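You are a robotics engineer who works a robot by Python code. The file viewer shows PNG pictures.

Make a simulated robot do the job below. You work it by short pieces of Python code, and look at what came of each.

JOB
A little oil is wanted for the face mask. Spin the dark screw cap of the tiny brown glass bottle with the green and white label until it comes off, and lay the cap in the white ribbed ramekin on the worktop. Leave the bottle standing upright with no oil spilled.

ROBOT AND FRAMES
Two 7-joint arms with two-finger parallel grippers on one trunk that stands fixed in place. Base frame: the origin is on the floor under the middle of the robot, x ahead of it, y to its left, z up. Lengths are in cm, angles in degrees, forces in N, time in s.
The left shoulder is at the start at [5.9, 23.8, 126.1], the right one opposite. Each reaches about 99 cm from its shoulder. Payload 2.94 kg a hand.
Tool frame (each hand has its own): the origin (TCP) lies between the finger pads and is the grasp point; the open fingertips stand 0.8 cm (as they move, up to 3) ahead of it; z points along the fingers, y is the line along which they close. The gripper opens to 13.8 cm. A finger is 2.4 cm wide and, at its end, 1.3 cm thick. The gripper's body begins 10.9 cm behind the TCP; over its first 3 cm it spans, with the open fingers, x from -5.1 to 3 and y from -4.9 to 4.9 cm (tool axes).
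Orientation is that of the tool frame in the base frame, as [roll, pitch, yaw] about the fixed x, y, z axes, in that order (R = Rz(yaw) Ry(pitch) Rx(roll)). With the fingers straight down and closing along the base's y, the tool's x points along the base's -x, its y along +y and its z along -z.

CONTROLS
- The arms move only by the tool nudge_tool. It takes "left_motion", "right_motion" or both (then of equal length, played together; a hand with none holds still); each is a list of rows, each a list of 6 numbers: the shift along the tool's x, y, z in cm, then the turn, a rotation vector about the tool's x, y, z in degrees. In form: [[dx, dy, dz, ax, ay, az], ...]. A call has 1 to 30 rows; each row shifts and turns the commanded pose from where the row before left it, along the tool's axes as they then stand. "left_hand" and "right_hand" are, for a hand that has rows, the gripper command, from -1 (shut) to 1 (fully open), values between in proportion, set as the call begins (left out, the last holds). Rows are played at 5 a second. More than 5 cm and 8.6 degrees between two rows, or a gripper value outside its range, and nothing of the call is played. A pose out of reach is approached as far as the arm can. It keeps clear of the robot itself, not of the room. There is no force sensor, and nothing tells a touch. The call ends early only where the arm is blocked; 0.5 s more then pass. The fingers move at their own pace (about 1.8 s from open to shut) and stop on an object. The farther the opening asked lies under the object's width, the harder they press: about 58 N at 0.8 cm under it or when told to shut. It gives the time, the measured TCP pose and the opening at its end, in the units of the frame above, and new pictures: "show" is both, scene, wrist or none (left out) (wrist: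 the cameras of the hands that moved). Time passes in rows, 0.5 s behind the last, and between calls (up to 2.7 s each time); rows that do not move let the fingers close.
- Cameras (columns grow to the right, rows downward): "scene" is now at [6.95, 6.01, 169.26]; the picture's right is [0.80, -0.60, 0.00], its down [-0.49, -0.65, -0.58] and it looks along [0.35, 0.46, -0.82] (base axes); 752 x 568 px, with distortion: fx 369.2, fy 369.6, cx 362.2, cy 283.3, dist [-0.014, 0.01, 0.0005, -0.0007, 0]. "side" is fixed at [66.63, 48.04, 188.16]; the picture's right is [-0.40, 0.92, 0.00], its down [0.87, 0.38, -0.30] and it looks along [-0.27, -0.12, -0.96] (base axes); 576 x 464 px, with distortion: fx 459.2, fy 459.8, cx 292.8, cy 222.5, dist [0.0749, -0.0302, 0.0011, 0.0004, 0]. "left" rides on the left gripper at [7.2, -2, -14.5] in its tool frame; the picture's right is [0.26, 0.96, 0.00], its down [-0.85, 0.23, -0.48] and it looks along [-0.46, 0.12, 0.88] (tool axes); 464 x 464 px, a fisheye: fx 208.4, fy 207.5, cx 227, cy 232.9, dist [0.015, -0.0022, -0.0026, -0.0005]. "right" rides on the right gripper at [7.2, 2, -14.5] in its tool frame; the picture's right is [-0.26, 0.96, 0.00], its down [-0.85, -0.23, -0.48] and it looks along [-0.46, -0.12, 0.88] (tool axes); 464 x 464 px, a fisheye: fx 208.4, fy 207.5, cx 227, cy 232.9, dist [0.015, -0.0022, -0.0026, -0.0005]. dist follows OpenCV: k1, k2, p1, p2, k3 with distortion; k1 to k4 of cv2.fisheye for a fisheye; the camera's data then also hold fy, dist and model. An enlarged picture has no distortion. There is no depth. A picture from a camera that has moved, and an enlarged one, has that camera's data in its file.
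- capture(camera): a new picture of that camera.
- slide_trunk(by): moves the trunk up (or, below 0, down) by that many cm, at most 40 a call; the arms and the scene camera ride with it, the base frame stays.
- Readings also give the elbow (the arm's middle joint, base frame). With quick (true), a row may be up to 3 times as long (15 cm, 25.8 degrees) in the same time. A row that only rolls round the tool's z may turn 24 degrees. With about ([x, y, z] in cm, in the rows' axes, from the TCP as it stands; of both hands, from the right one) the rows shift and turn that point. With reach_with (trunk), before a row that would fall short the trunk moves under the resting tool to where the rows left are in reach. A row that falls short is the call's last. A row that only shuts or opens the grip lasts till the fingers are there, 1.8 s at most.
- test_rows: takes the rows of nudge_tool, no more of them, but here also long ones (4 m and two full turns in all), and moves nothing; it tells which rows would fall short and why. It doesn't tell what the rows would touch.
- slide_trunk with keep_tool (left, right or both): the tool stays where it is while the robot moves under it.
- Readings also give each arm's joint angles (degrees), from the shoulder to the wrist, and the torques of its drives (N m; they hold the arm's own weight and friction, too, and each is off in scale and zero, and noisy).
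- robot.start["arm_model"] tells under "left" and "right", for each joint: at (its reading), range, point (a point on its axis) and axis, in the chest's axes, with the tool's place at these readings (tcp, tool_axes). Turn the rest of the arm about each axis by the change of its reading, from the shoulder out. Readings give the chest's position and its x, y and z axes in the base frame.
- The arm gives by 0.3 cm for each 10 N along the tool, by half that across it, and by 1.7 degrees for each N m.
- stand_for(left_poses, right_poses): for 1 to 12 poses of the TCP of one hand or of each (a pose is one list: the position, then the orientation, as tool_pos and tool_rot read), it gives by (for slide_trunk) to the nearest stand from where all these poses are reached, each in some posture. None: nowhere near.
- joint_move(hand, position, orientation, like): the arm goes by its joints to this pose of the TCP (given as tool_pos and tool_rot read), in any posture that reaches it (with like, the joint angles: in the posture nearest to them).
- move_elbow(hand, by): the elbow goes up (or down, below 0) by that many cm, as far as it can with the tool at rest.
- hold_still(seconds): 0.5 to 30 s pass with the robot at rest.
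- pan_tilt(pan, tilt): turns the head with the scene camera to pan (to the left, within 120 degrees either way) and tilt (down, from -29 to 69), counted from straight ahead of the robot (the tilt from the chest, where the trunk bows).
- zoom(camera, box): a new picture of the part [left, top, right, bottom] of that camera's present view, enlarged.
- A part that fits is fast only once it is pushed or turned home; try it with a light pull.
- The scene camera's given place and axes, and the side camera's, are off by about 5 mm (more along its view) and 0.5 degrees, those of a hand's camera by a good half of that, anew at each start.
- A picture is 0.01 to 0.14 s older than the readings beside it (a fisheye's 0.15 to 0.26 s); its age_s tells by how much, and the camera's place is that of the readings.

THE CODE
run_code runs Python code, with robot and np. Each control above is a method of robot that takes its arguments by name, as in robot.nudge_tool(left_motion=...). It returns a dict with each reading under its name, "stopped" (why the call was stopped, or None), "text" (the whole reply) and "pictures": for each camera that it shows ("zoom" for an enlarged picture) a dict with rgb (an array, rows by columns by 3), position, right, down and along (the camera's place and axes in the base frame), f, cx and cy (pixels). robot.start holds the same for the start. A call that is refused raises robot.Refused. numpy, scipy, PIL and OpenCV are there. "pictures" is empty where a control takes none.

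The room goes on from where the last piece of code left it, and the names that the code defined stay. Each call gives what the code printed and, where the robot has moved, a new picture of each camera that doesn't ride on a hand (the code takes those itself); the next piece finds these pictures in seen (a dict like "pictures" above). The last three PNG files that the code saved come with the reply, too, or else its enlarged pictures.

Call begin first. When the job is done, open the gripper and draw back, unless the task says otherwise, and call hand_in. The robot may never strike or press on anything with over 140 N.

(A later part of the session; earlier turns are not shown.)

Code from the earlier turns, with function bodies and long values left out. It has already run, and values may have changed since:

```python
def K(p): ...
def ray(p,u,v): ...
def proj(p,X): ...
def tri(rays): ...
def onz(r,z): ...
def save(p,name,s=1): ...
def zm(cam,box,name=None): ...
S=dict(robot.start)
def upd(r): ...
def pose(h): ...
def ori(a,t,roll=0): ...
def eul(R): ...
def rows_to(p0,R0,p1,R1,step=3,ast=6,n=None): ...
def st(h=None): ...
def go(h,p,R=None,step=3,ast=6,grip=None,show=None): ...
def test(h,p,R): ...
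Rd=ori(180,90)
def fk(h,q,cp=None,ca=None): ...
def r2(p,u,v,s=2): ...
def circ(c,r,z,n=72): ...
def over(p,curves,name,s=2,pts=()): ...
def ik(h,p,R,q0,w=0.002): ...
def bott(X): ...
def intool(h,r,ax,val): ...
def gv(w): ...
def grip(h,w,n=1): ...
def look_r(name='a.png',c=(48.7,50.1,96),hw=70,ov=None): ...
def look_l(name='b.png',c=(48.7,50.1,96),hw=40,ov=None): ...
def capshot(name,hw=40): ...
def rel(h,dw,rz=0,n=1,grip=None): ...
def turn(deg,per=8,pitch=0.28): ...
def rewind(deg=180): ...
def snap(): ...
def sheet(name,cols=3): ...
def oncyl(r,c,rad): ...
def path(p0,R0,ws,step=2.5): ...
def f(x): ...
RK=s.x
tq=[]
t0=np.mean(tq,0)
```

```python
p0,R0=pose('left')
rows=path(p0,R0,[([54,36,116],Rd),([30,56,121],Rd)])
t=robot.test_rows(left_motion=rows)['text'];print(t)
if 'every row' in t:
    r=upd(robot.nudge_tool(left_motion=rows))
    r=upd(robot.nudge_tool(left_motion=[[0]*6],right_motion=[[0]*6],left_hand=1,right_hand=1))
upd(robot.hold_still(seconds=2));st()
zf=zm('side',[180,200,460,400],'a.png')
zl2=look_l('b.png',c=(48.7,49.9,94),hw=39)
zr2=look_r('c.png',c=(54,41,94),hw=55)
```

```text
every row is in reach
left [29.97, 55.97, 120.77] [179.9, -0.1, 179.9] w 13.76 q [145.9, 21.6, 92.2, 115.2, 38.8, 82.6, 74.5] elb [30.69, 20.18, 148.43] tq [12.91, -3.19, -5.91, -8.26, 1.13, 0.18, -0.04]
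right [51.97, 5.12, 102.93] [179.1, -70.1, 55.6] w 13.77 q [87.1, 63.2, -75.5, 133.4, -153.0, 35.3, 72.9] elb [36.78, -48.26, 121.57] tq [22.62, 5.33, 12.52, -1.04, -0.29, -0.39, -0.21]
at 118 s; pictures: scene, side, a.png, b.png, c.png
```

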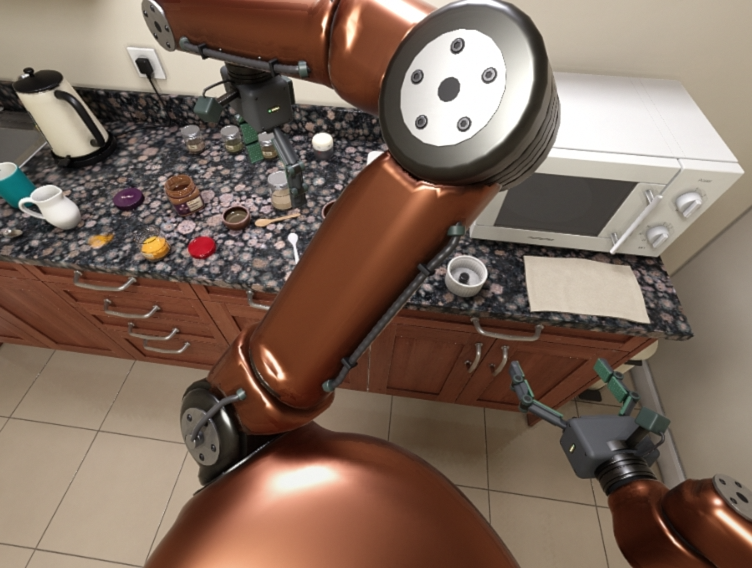

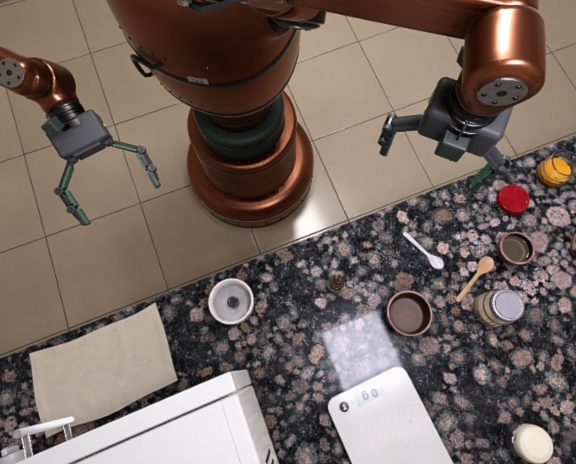

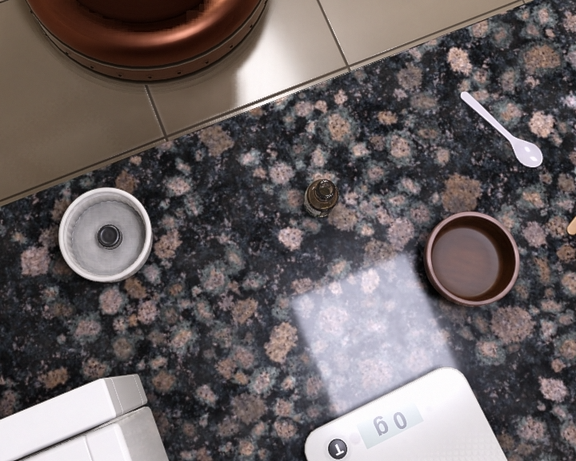

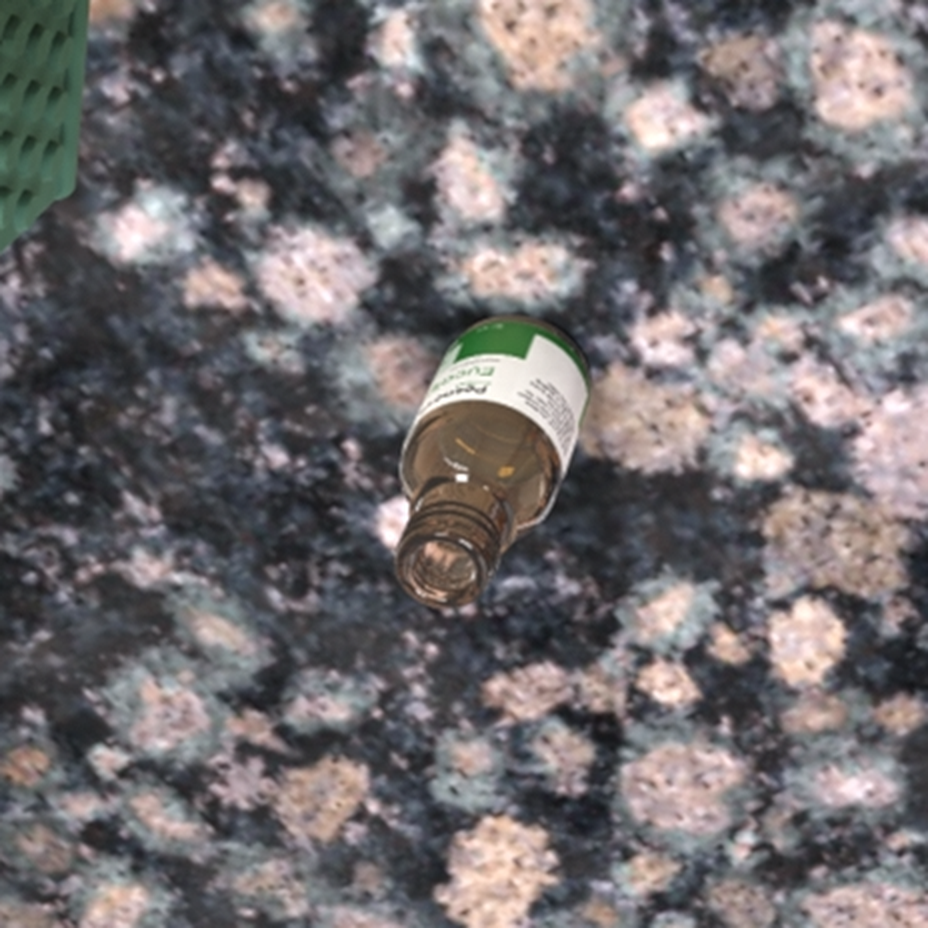

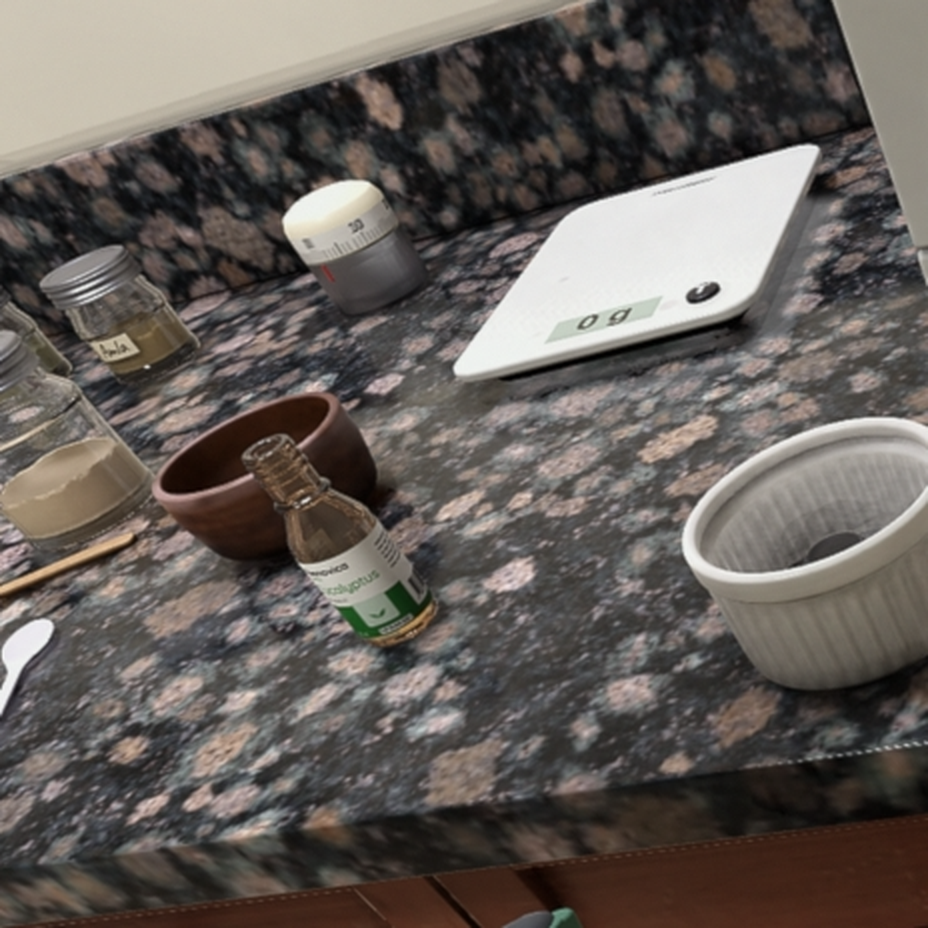

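Request:
hand_in()

```text
Handed in.
```

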